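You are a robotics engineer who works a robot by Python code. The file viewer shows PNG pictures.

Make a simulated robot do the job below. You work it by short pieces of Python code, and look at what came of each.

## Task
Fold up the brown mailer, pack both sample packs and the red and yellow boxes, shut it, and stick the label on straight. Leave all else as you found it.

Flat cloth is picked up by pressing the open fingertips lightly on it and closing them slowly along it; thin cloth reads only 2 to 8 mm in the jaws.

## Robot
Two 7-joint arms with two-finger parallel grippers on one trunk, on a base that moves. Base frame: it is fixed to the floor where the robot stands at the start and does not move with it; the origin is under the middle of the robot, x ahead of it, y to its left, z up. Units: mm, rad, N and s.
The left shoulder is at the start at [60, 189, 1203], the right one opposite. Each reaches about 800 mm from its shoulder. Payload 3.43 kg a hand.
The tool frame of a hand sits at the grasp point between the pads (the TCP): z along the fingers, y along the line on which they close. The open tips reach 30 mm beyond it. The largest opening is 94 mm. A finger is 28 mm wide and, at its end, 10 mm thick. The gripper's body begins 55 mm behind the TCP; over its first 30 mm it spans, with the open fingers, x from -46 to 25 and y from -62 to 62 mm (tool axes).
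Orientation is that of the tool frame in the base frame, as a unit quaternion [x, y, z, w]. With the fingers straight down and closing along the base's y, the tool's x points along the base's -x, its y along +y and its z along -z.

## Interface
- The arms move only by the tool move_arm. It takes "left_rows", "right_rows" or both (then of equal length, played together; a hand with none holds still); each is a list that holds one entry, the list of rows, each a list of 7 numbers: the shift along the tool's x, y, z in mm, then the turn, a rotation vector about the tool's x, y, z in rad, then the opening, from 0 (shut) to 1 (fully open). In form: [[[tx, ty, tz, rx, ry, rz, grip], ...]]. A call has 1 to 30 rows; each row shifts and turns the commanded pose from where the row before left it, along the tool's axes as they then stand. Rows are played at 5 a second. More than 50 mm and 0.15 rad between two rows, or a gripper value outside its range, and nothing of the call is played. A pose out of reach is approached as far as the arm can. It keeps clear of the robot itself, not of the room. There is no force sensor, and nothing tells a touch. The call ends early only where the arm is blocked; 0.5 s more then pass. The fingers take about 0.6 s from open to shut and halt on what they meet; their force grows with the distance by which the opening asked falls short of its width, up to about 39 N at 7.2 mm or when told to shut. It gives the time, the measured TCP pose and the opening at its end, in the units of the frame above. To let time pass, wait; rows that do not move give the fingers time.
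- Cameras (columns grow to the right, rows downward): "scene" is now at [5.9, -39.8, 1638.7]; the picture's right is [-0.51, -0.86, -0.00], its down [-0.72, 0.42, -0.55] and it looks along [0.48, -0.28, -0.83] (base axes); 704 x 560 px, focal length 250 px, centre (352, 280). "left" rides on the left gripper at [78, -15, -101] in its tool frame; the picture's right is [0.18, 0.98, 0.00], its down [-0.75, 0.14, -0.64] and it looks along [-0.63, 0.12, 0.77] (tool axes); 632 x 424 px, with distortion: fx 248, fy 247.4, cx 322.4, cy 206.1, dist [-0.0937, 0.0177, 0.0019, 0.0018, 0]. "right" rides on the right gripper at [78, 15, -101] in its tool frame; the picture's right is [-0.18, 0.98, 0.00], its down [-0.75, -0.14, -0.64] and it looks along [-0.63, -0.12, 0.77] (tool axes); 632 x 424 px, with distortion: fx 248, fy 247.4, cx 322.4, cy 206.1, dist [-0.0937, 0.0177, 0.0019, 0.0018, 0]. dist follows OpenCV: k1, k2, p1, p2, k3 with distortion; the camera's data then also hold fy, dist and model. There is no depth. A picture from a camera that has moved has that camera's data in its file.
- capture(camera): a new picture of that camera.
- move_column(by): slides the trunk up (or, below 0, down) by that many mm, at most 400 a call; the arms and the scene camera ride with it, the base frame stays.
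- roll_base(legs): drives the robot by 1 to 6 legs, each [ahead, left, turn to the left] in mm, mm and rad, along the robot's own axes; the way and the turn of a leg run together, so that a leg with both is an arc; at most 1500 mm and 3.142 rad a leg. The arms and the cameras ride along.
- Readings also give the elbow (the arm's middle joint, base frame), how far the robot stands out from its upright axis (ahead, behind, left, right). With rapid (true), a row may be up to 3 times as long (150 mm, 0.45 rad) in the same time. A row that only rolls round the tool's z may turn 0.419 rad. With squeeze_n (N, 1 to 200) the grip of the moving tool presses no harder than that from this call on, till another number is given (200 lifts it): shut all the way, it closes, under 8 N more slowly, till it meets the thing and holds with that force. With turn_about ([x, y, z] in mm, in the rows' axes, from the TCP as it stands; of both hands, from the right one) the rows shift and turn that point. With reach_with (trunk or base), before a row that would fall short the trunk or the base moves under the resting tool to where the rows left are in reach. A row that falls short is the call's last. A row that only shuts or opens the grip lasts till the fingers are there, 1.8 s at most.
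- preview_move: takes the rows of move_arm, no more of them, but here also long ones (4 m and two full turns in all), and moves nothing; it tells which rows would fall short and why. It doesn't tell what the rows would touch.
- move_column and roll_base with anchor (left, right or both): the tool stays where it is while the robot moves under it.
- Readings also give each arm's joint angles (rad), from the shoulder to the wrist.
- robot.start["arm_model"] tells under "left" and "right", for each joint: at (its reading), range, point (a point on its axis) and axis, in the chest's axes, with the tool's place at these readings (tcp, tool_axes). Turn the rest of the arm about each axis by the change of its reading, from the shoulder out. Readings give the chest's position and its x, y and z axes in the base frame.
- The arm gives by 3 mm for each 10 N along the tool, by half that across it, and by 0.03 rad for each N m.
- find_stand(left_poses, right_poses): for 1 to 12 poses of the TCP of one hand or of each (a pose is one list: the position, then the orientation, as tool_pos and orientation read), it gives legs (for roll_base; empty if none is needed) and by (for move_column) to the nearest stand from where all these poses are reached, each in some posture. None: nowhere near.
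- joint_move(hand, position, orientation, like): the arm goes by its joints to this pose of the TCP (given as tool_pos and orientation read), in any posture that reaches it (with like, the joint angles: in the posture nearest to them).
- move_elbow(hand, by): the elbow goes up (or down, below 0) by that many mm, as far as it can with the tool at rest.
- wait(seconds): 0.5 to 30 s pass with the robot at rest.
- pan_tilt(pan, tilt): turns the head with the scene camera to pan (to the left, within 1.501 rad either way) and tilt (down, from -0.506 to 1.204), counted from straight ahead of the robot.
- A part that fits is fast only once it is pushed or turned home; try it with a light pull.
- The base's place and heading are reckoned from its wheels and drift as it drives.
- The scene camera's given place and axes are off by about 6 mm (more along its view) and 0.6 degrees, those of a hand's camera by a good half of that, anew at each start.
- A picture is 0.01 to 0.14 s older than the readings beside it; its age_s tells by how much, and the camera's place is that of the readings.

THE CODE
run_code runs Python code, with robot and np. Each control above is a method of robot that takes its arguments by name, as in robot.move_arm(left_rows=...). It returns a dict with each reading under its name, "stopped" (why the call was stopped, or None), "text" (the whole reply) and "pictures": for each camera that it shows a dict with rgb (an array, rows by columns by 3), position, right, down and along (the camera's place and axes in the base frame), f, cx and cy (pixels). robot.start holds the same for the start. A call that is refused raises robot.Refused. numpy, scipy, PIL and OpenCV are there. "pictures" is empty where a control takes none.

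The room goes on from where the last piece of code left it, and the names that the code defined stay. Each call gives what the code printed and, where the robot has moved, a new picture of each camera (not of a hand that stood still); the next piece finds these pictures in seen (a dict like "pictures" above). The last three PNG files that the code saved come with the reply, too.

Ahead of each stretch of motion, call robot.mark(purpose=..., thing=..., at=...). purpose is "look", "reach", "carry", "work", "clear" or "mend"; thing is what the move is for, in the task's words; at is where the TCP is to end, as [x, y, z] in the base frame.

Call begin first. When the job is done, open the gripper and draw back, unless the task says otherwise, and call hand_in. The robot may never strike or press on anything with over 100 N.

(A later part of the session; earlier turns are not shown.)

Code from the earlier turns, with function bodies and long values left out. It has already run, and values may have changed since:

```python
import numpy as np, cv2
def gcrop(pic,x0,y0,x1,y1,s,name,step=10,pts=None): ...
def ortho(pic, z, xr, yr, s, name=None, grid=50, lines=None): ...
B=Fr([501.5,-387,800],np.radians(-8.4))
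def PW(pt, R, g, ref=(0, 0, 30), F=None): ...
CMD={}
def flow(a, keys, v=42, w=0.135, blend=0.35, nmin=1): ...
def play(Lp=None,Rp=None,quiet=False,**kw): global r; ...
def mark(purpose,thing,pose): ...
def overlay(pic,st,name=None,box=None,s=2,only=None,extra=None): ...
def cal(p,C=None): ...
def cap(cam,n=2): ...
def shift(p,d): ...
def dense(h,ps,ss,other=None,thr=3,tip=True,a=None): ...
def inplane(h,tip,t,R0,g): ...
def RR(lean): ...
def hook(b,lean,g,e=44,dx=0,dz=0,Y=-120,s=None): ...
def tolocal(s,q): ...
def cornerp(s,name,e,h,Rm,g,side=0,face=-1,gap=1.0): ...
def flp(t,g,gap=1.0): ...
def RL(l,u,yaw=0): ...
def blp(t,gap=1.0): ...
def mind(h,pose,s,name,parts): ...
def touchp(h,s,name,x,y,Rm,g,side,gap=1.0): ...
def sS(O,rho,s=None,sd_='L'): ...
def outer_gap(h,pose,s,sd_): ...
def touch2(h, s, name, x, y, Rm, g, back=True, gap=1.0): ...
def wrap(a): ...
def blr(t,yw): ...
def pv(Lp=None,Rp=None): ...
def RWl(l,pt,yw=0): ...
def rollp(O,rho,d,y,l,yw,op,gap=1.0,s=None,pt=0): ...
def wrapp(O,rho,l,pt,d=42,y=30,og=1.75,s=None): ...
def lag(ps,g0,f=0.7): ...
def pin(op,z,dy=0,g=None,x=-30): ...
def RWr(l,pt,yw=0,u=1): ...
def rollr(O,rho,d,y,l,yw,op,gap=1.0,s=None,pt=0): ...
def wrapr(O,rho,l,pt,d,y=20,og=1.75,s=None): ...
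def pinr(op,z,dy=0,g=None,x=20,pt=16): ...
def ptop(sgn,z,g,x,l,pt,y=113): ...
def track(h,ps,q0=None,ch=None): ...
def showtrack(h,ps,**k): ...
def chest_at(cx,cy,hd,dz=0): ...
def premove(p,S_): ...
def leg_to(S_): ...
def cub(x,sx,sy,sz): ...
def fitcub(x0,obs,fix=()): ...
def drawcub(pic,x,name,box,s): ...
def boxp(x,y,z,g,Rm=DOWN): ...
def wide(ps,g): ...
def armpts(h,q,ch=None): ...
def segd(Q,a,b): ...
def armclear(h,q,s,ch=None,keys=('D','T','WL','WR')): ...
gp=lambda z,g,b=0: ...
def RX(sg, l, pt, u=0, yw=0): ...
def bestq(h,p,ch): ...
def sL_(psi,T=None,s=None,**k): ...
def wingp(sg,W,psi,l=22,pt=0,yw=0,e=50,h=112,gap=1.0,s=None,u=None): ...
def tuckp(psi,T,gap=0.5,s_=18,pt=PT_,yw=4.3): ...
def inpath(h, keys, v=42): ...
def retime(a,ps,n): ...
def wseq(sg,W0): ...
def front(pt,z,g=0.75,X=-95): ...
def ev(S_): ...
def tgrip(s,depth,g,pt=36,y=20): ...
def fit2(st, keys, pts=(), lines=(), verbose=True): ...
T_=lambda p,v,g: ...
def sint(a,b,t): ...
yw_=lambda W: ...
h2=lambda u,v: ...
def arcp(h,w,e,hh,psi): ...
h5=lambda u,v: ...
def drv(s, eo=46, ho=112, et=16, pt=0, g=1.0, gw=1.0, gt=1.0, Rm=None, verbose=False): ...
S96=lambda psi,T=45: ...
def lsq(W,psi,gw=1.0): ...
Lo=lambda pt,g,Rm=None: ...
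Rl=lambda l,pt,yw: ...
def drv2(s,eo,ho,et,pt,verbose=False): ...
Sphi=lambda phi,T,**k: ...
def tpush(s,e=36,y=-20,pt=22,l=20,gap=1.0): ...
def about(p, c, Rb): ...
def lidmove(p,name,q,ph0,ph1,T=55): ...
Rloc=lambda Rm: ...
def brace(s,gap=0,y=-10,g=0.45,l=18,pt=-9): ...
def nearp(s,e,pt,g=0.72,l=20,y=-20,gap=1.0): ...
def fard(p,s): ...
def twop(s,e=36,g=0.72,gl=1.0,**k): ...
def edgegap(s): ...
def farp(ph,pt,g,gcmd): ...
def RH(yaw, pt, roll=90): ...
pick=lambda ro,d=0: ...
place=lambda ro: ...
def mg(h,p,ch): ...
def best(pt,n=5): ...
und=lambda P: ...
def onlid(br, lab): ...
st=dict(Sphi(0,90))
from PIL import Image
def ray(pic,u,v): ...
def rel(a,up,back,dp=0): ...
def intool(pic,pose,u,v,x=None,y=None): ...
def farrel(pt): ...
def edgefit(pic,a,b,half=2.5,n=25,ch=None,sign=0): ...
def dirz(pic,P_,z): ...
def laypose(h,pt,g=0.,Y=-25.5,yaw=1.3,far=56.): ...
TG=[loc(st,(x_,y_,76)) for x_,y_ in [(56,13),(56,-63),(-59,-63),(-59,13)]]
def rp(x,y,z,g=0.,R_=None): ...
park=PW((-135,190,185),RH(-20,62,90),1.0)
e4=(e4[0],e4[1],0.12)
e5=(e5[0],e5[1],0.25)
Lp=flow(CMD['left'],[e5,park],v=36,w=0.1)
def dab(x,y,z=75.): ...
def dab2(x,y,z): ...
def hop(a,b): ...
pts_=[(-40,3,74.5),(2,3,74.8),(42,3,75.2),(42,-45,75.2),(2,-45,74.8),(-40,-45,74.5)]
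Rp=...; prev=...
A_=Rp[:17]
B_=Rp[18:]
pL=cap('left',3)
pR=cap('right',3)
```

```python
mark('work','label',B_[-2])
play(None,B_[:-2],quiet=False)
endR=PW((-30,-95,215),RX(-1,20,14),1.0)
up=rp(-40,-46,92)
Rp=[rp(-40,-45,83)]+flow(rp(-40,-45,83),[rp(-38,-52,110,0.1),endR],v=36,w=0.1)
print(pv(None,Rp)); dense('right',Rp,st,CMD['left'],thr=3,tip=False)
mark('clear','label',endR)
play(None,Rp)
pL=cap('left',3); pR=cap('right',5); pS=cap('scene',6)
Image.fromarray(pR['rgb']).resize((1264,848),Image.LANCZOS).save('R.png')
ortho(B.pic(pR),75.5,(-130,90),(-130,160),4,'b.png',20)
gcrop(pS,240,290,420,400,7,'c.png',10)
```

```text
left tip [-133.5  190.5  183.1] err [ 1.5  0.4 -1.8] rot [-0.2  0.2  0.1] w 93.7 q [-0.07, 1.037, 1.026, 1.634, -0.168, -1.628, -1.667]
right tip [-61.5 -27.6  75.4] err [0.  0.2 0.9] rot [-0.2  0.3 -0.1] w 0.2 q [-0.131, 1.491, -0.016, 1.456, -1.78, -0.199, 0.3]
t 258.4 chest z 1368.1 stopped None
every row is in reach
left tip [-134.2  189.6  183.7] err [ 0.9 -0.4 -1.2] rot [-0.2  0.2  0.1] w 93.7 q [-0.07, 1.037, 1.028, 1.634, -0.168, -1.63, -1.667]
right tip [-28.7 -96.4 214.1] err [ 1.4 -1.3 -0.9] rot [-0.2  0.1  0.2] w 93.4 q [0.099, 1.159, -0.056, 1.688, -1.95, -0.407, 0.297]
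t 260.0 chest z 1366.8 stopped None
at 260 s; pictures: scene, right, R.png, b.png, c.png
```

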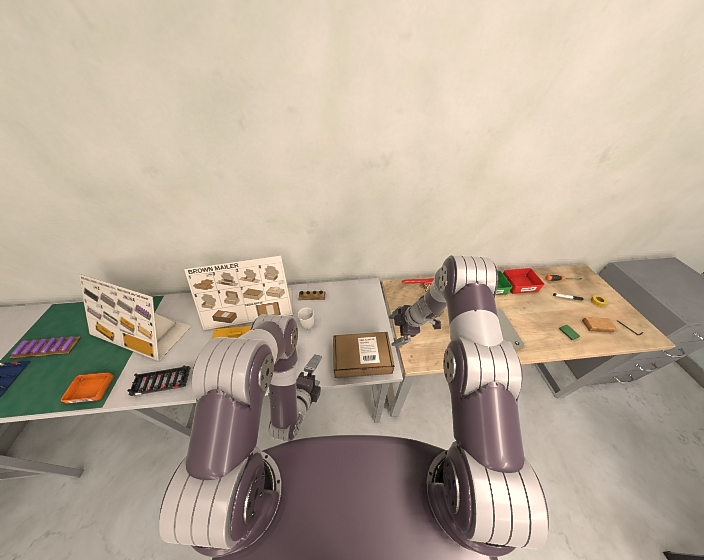

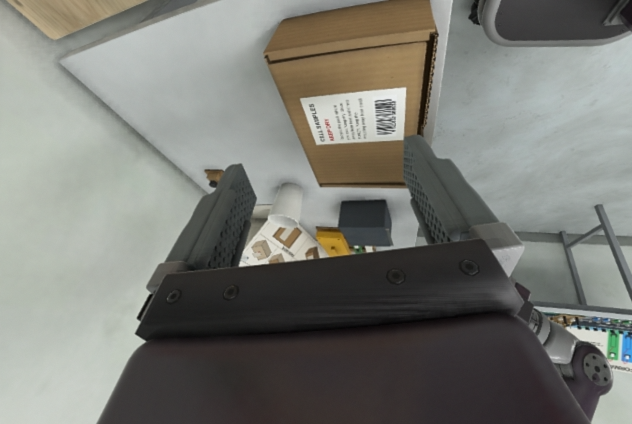

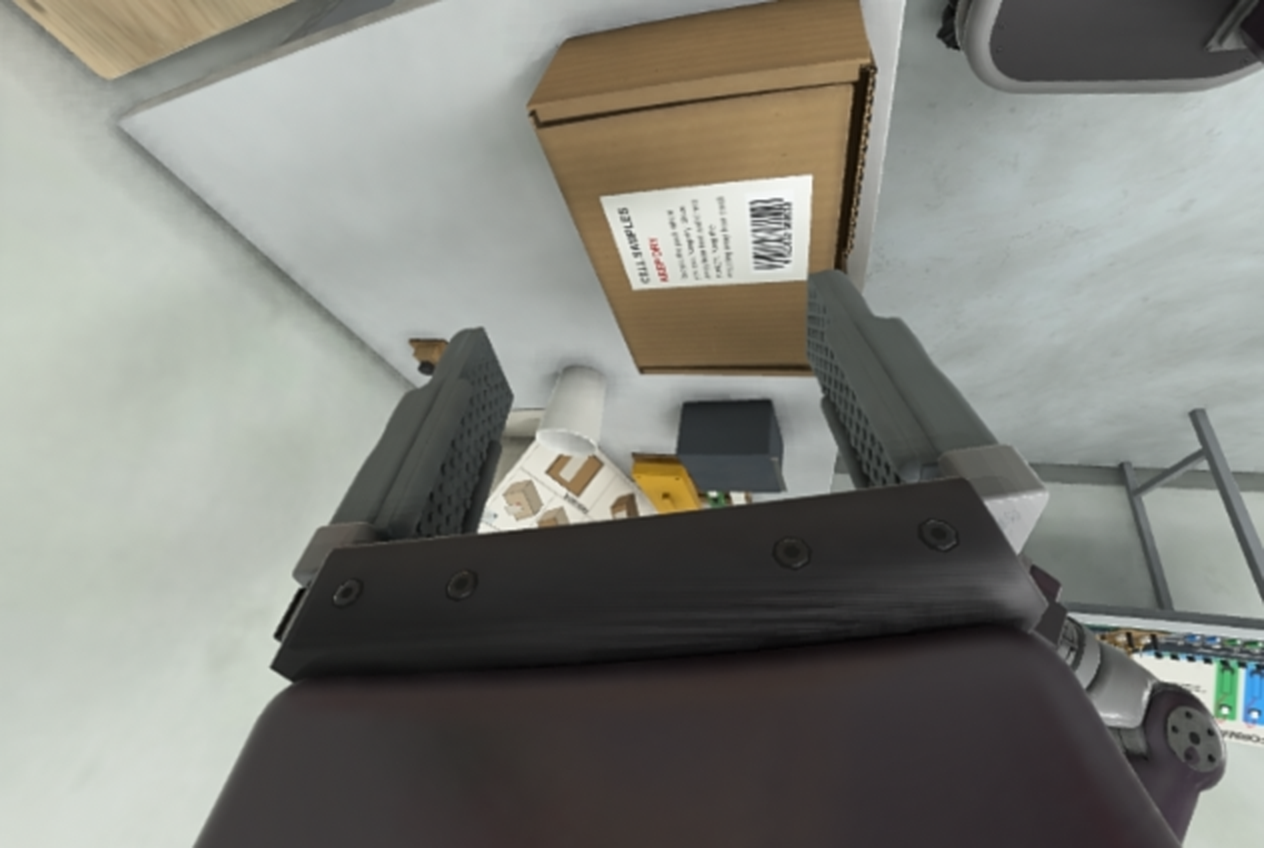

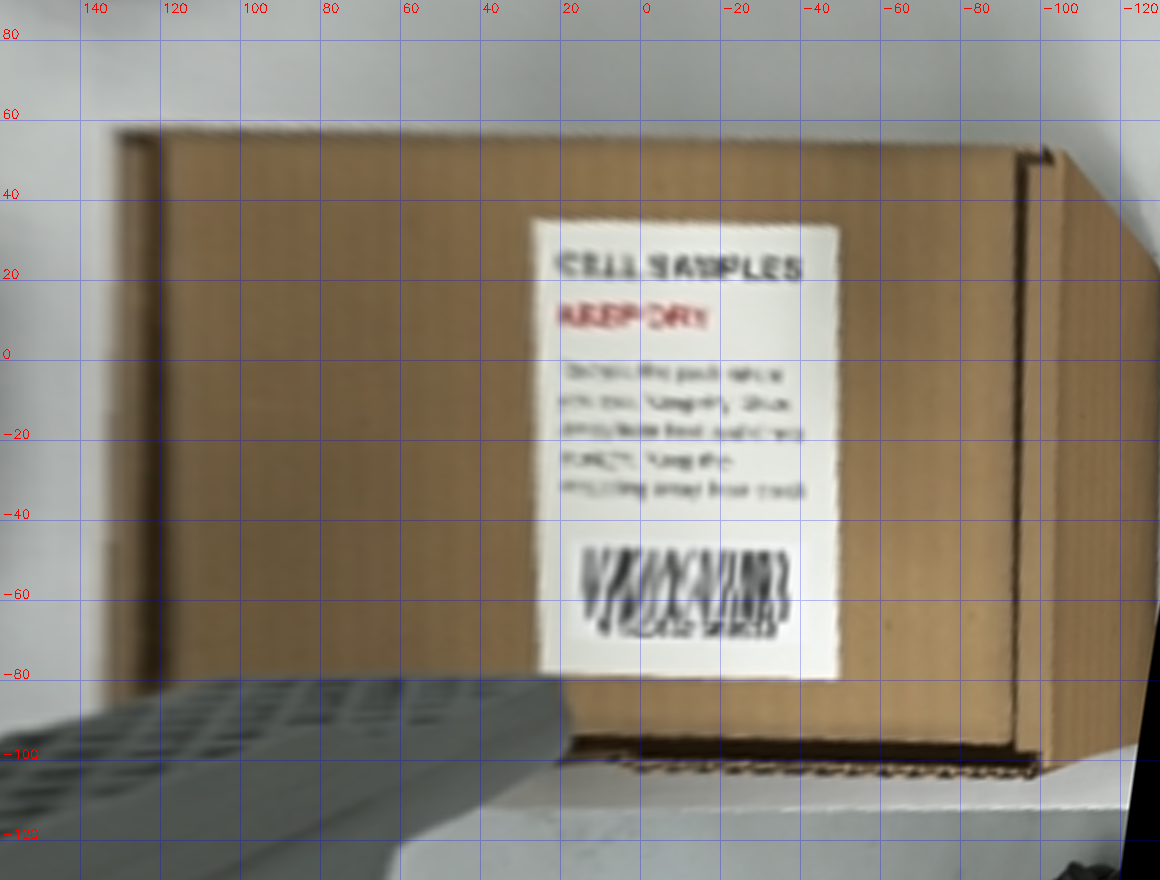

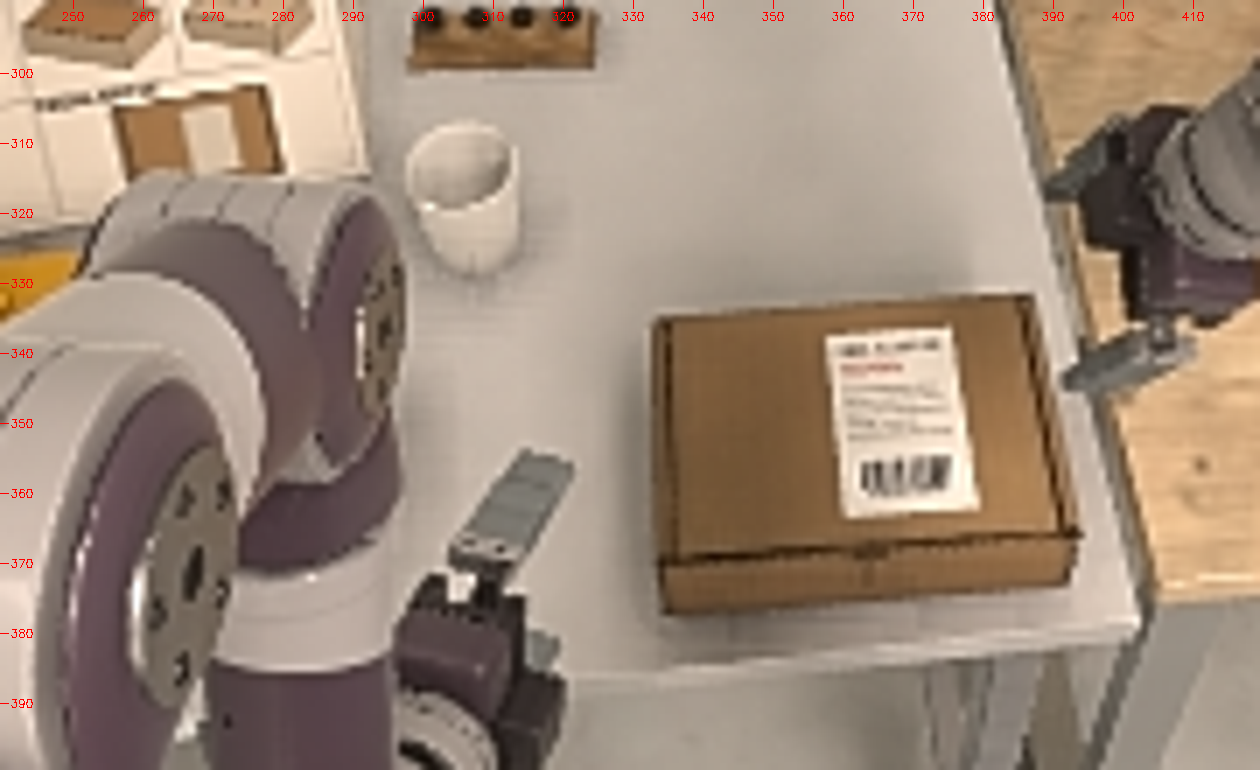

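```python
print('lab right',dirz(pR,edgefit(pR,(305,97.7),(402,87.8),2.5,40),75.5))
print('lab left',dirz(pR,edgefit(pR,(320,144.5),(398,140.5),2.5,40),75.5))
print('lab far',dirz(pR,edgefit(pR,(301.3,101),(315,141),2.5),75.5))
print('lab near',dirz(pR,edgefit(pR,(405.7,91),(404,131),2.5),75.5))
print('lid back',dirz(pR,edgefit(pR,(271,68),(316,180),3,40,ch=(0,0,1)),75.5))
print('lid front',dirz(pR,edgefit(pR,(426.5,46),(417.5,128),3,40,sign=1),75.5))
print('lid right',dirz(pR,edgefit(pR,(274,62.5),(350,51.5),2.5,40,sign=1),75.5))
bR,bL=B.pic(pR),B.pic(pL)
gcrop(pL,180,40,360,260,5,'a.png',10)
gcrop(pR,250,0,460,200,6,'b.png',10)
s0=robot.start['pictures']['scene']; s0=cal(dict(s0,cam='scene')) if 'cam' not in s0 else s0
i0=ortho(B.pic(s0),20,(-200,500),(-900,1000),0.8,None,0); i1=ortho(B.pic(pS),20,(-200,500),(-900,1000),0.8,None,0)
Image.fromarray(np.vstack([i0,i1])).save('c.png')
```

```text
lab right (array([ -4.8, -66.2]), np.float64(0.88), np.float64(0.16))
lab left (array([-2.3,  9.1]), np.float64(1.32), np.float64(0.2))
lab far (array([ 55.4, -30.1]), np.float64(-0.41), np.float64(0.13))
lab near (array([-58.1, -35.9]), np.float64(-0.33), np.float64(0.14))
lid back (array([ 76.8, -19.8]), np.float64(-0.44), np.float64(0.12))
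lid front (array([-73.3, -63.2]), np.float64(-0.51), np.float64(0.11))
lid right (array([  28.5, -109.8]), np.float64(0.5), np.float64(0.08))
at 260 s; pictures: a.png, b.png, c.png
```

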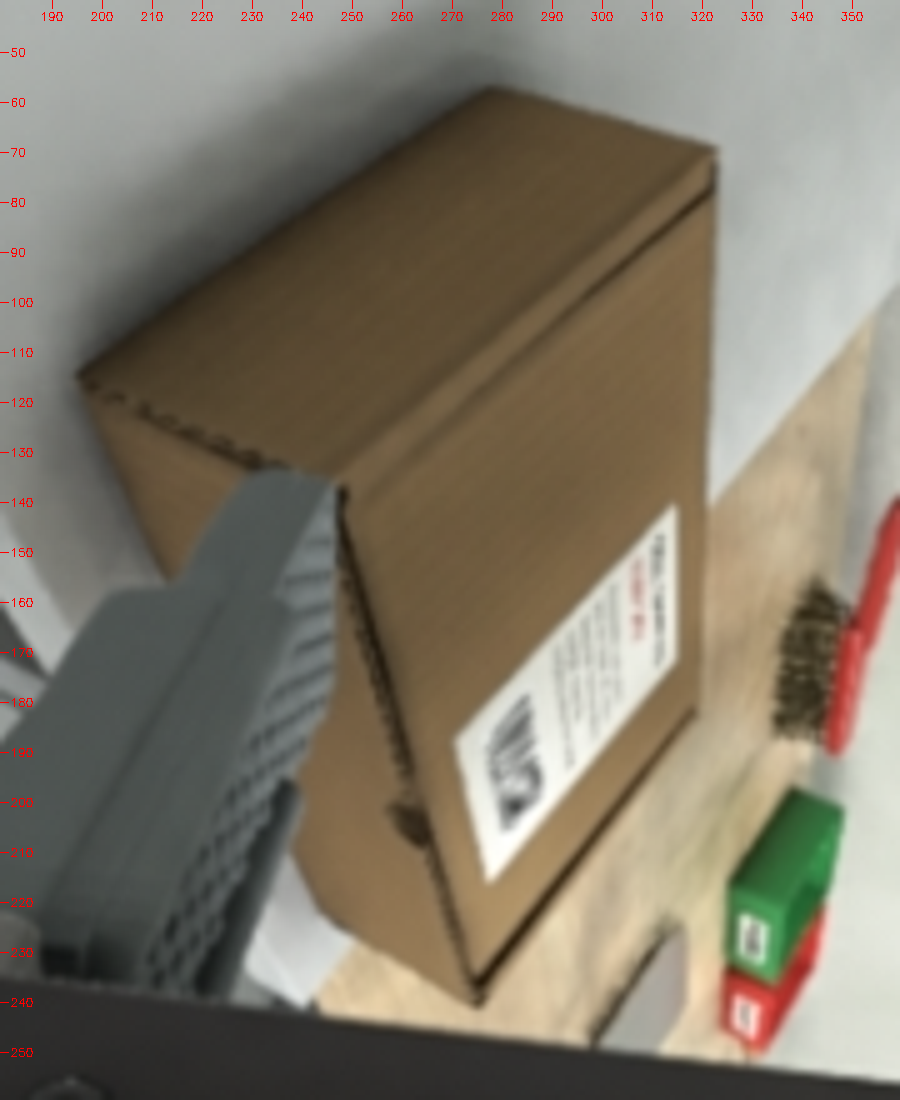

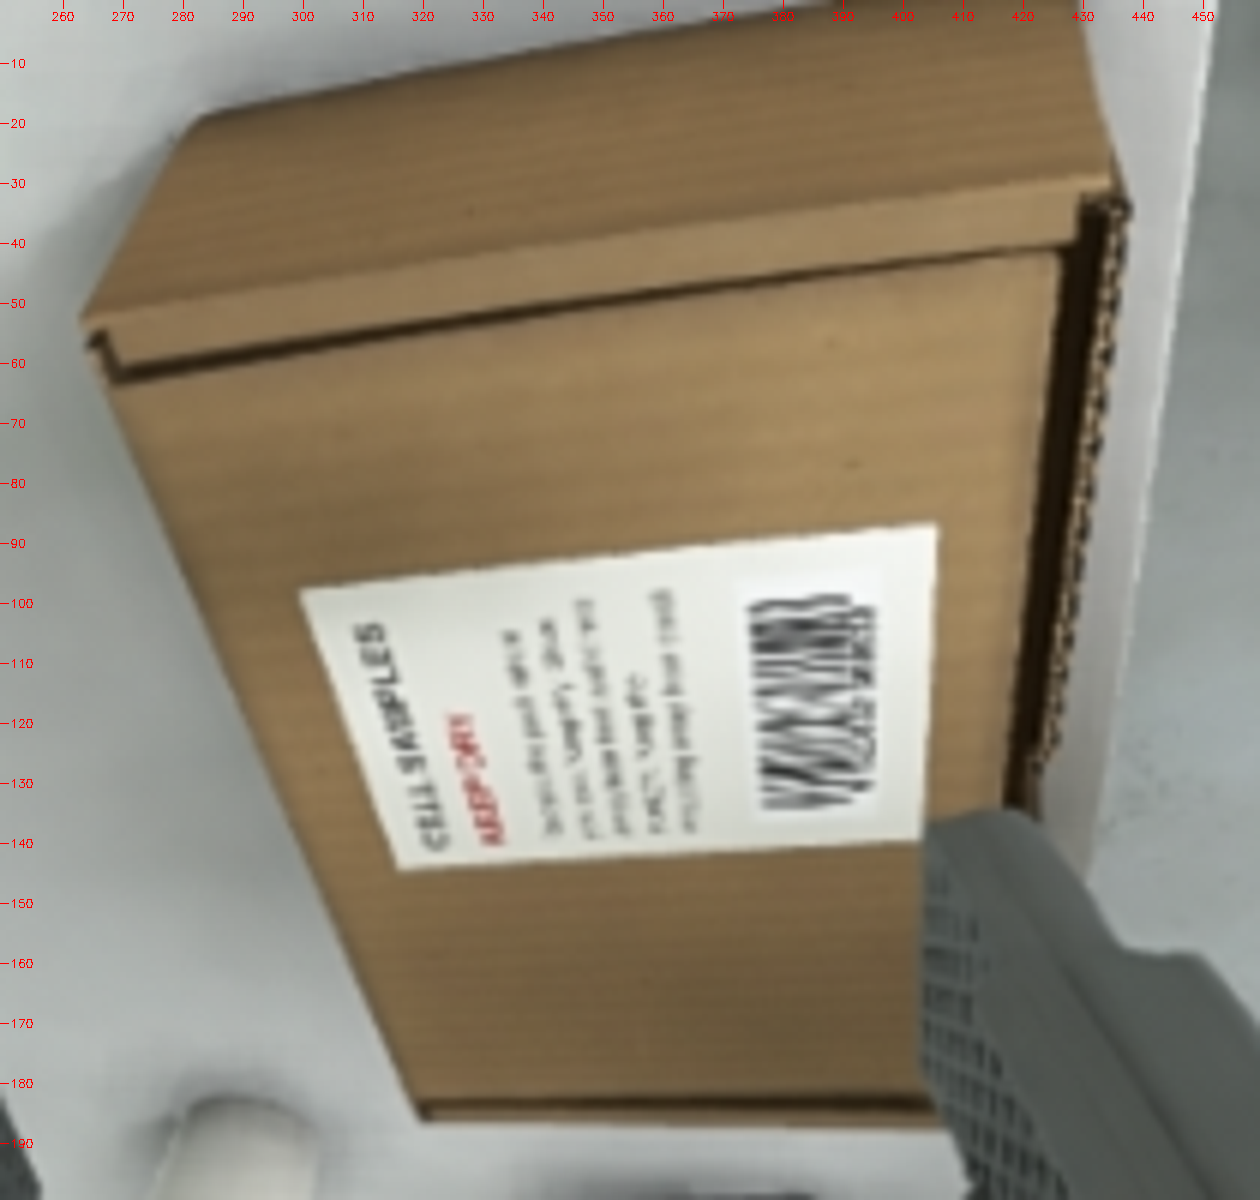

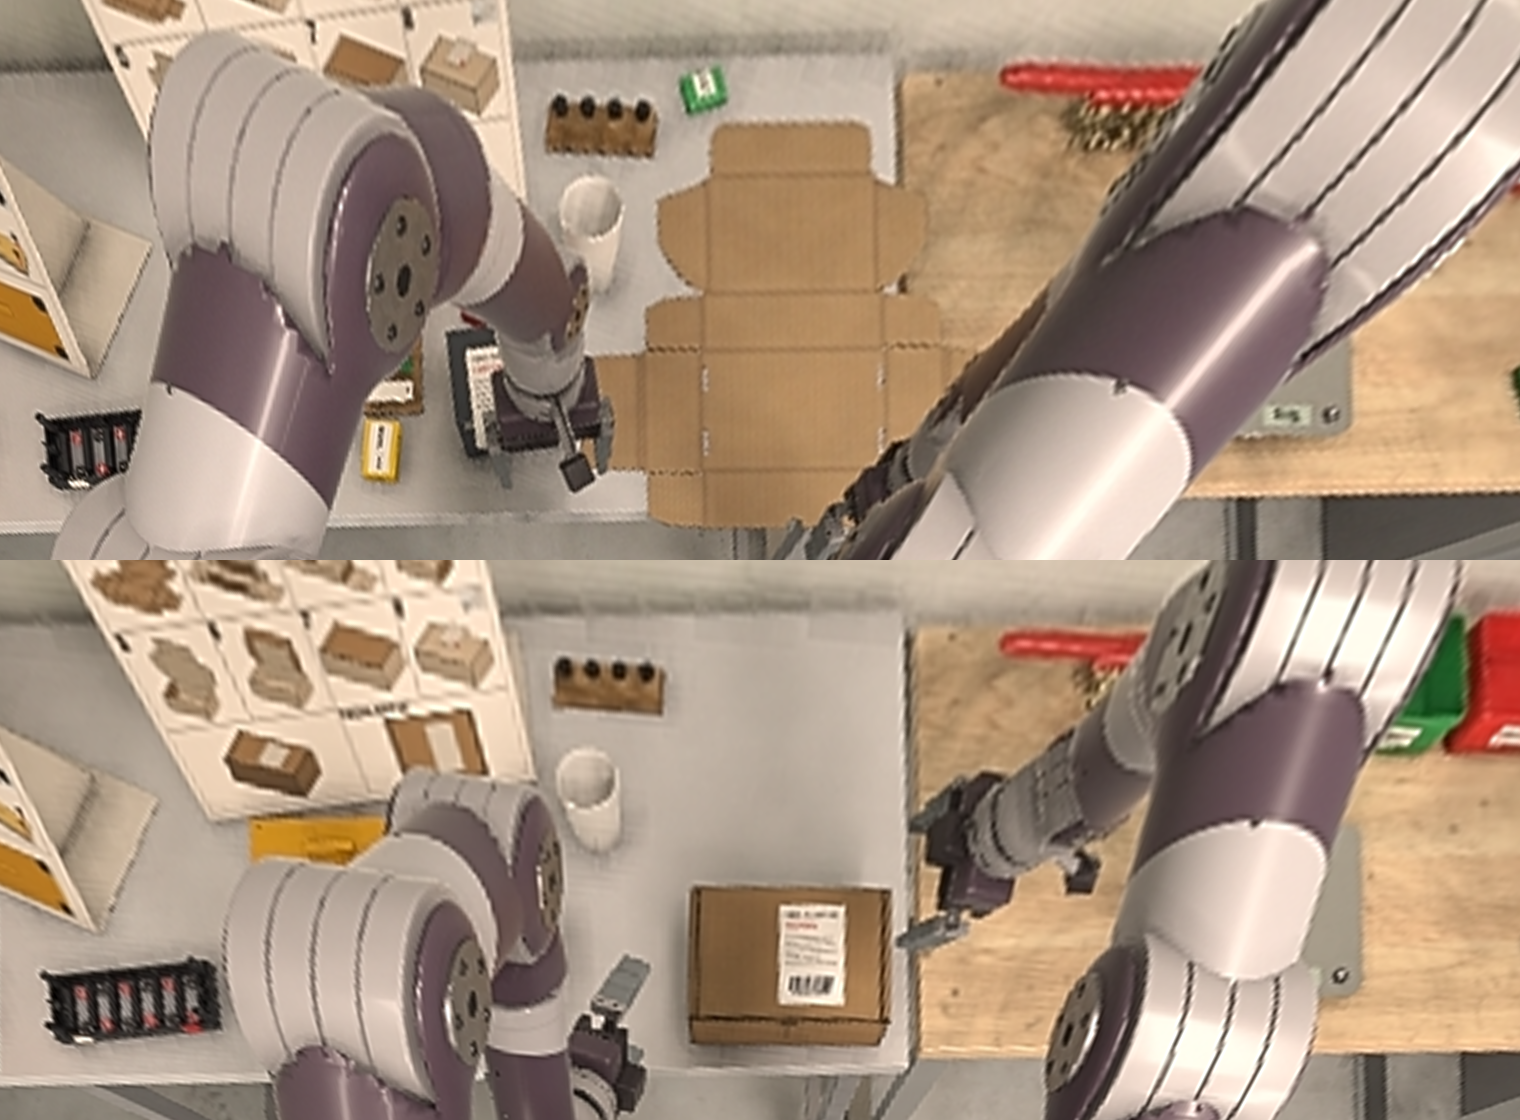

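Request:
hand_in()

```text
Handed in.
```

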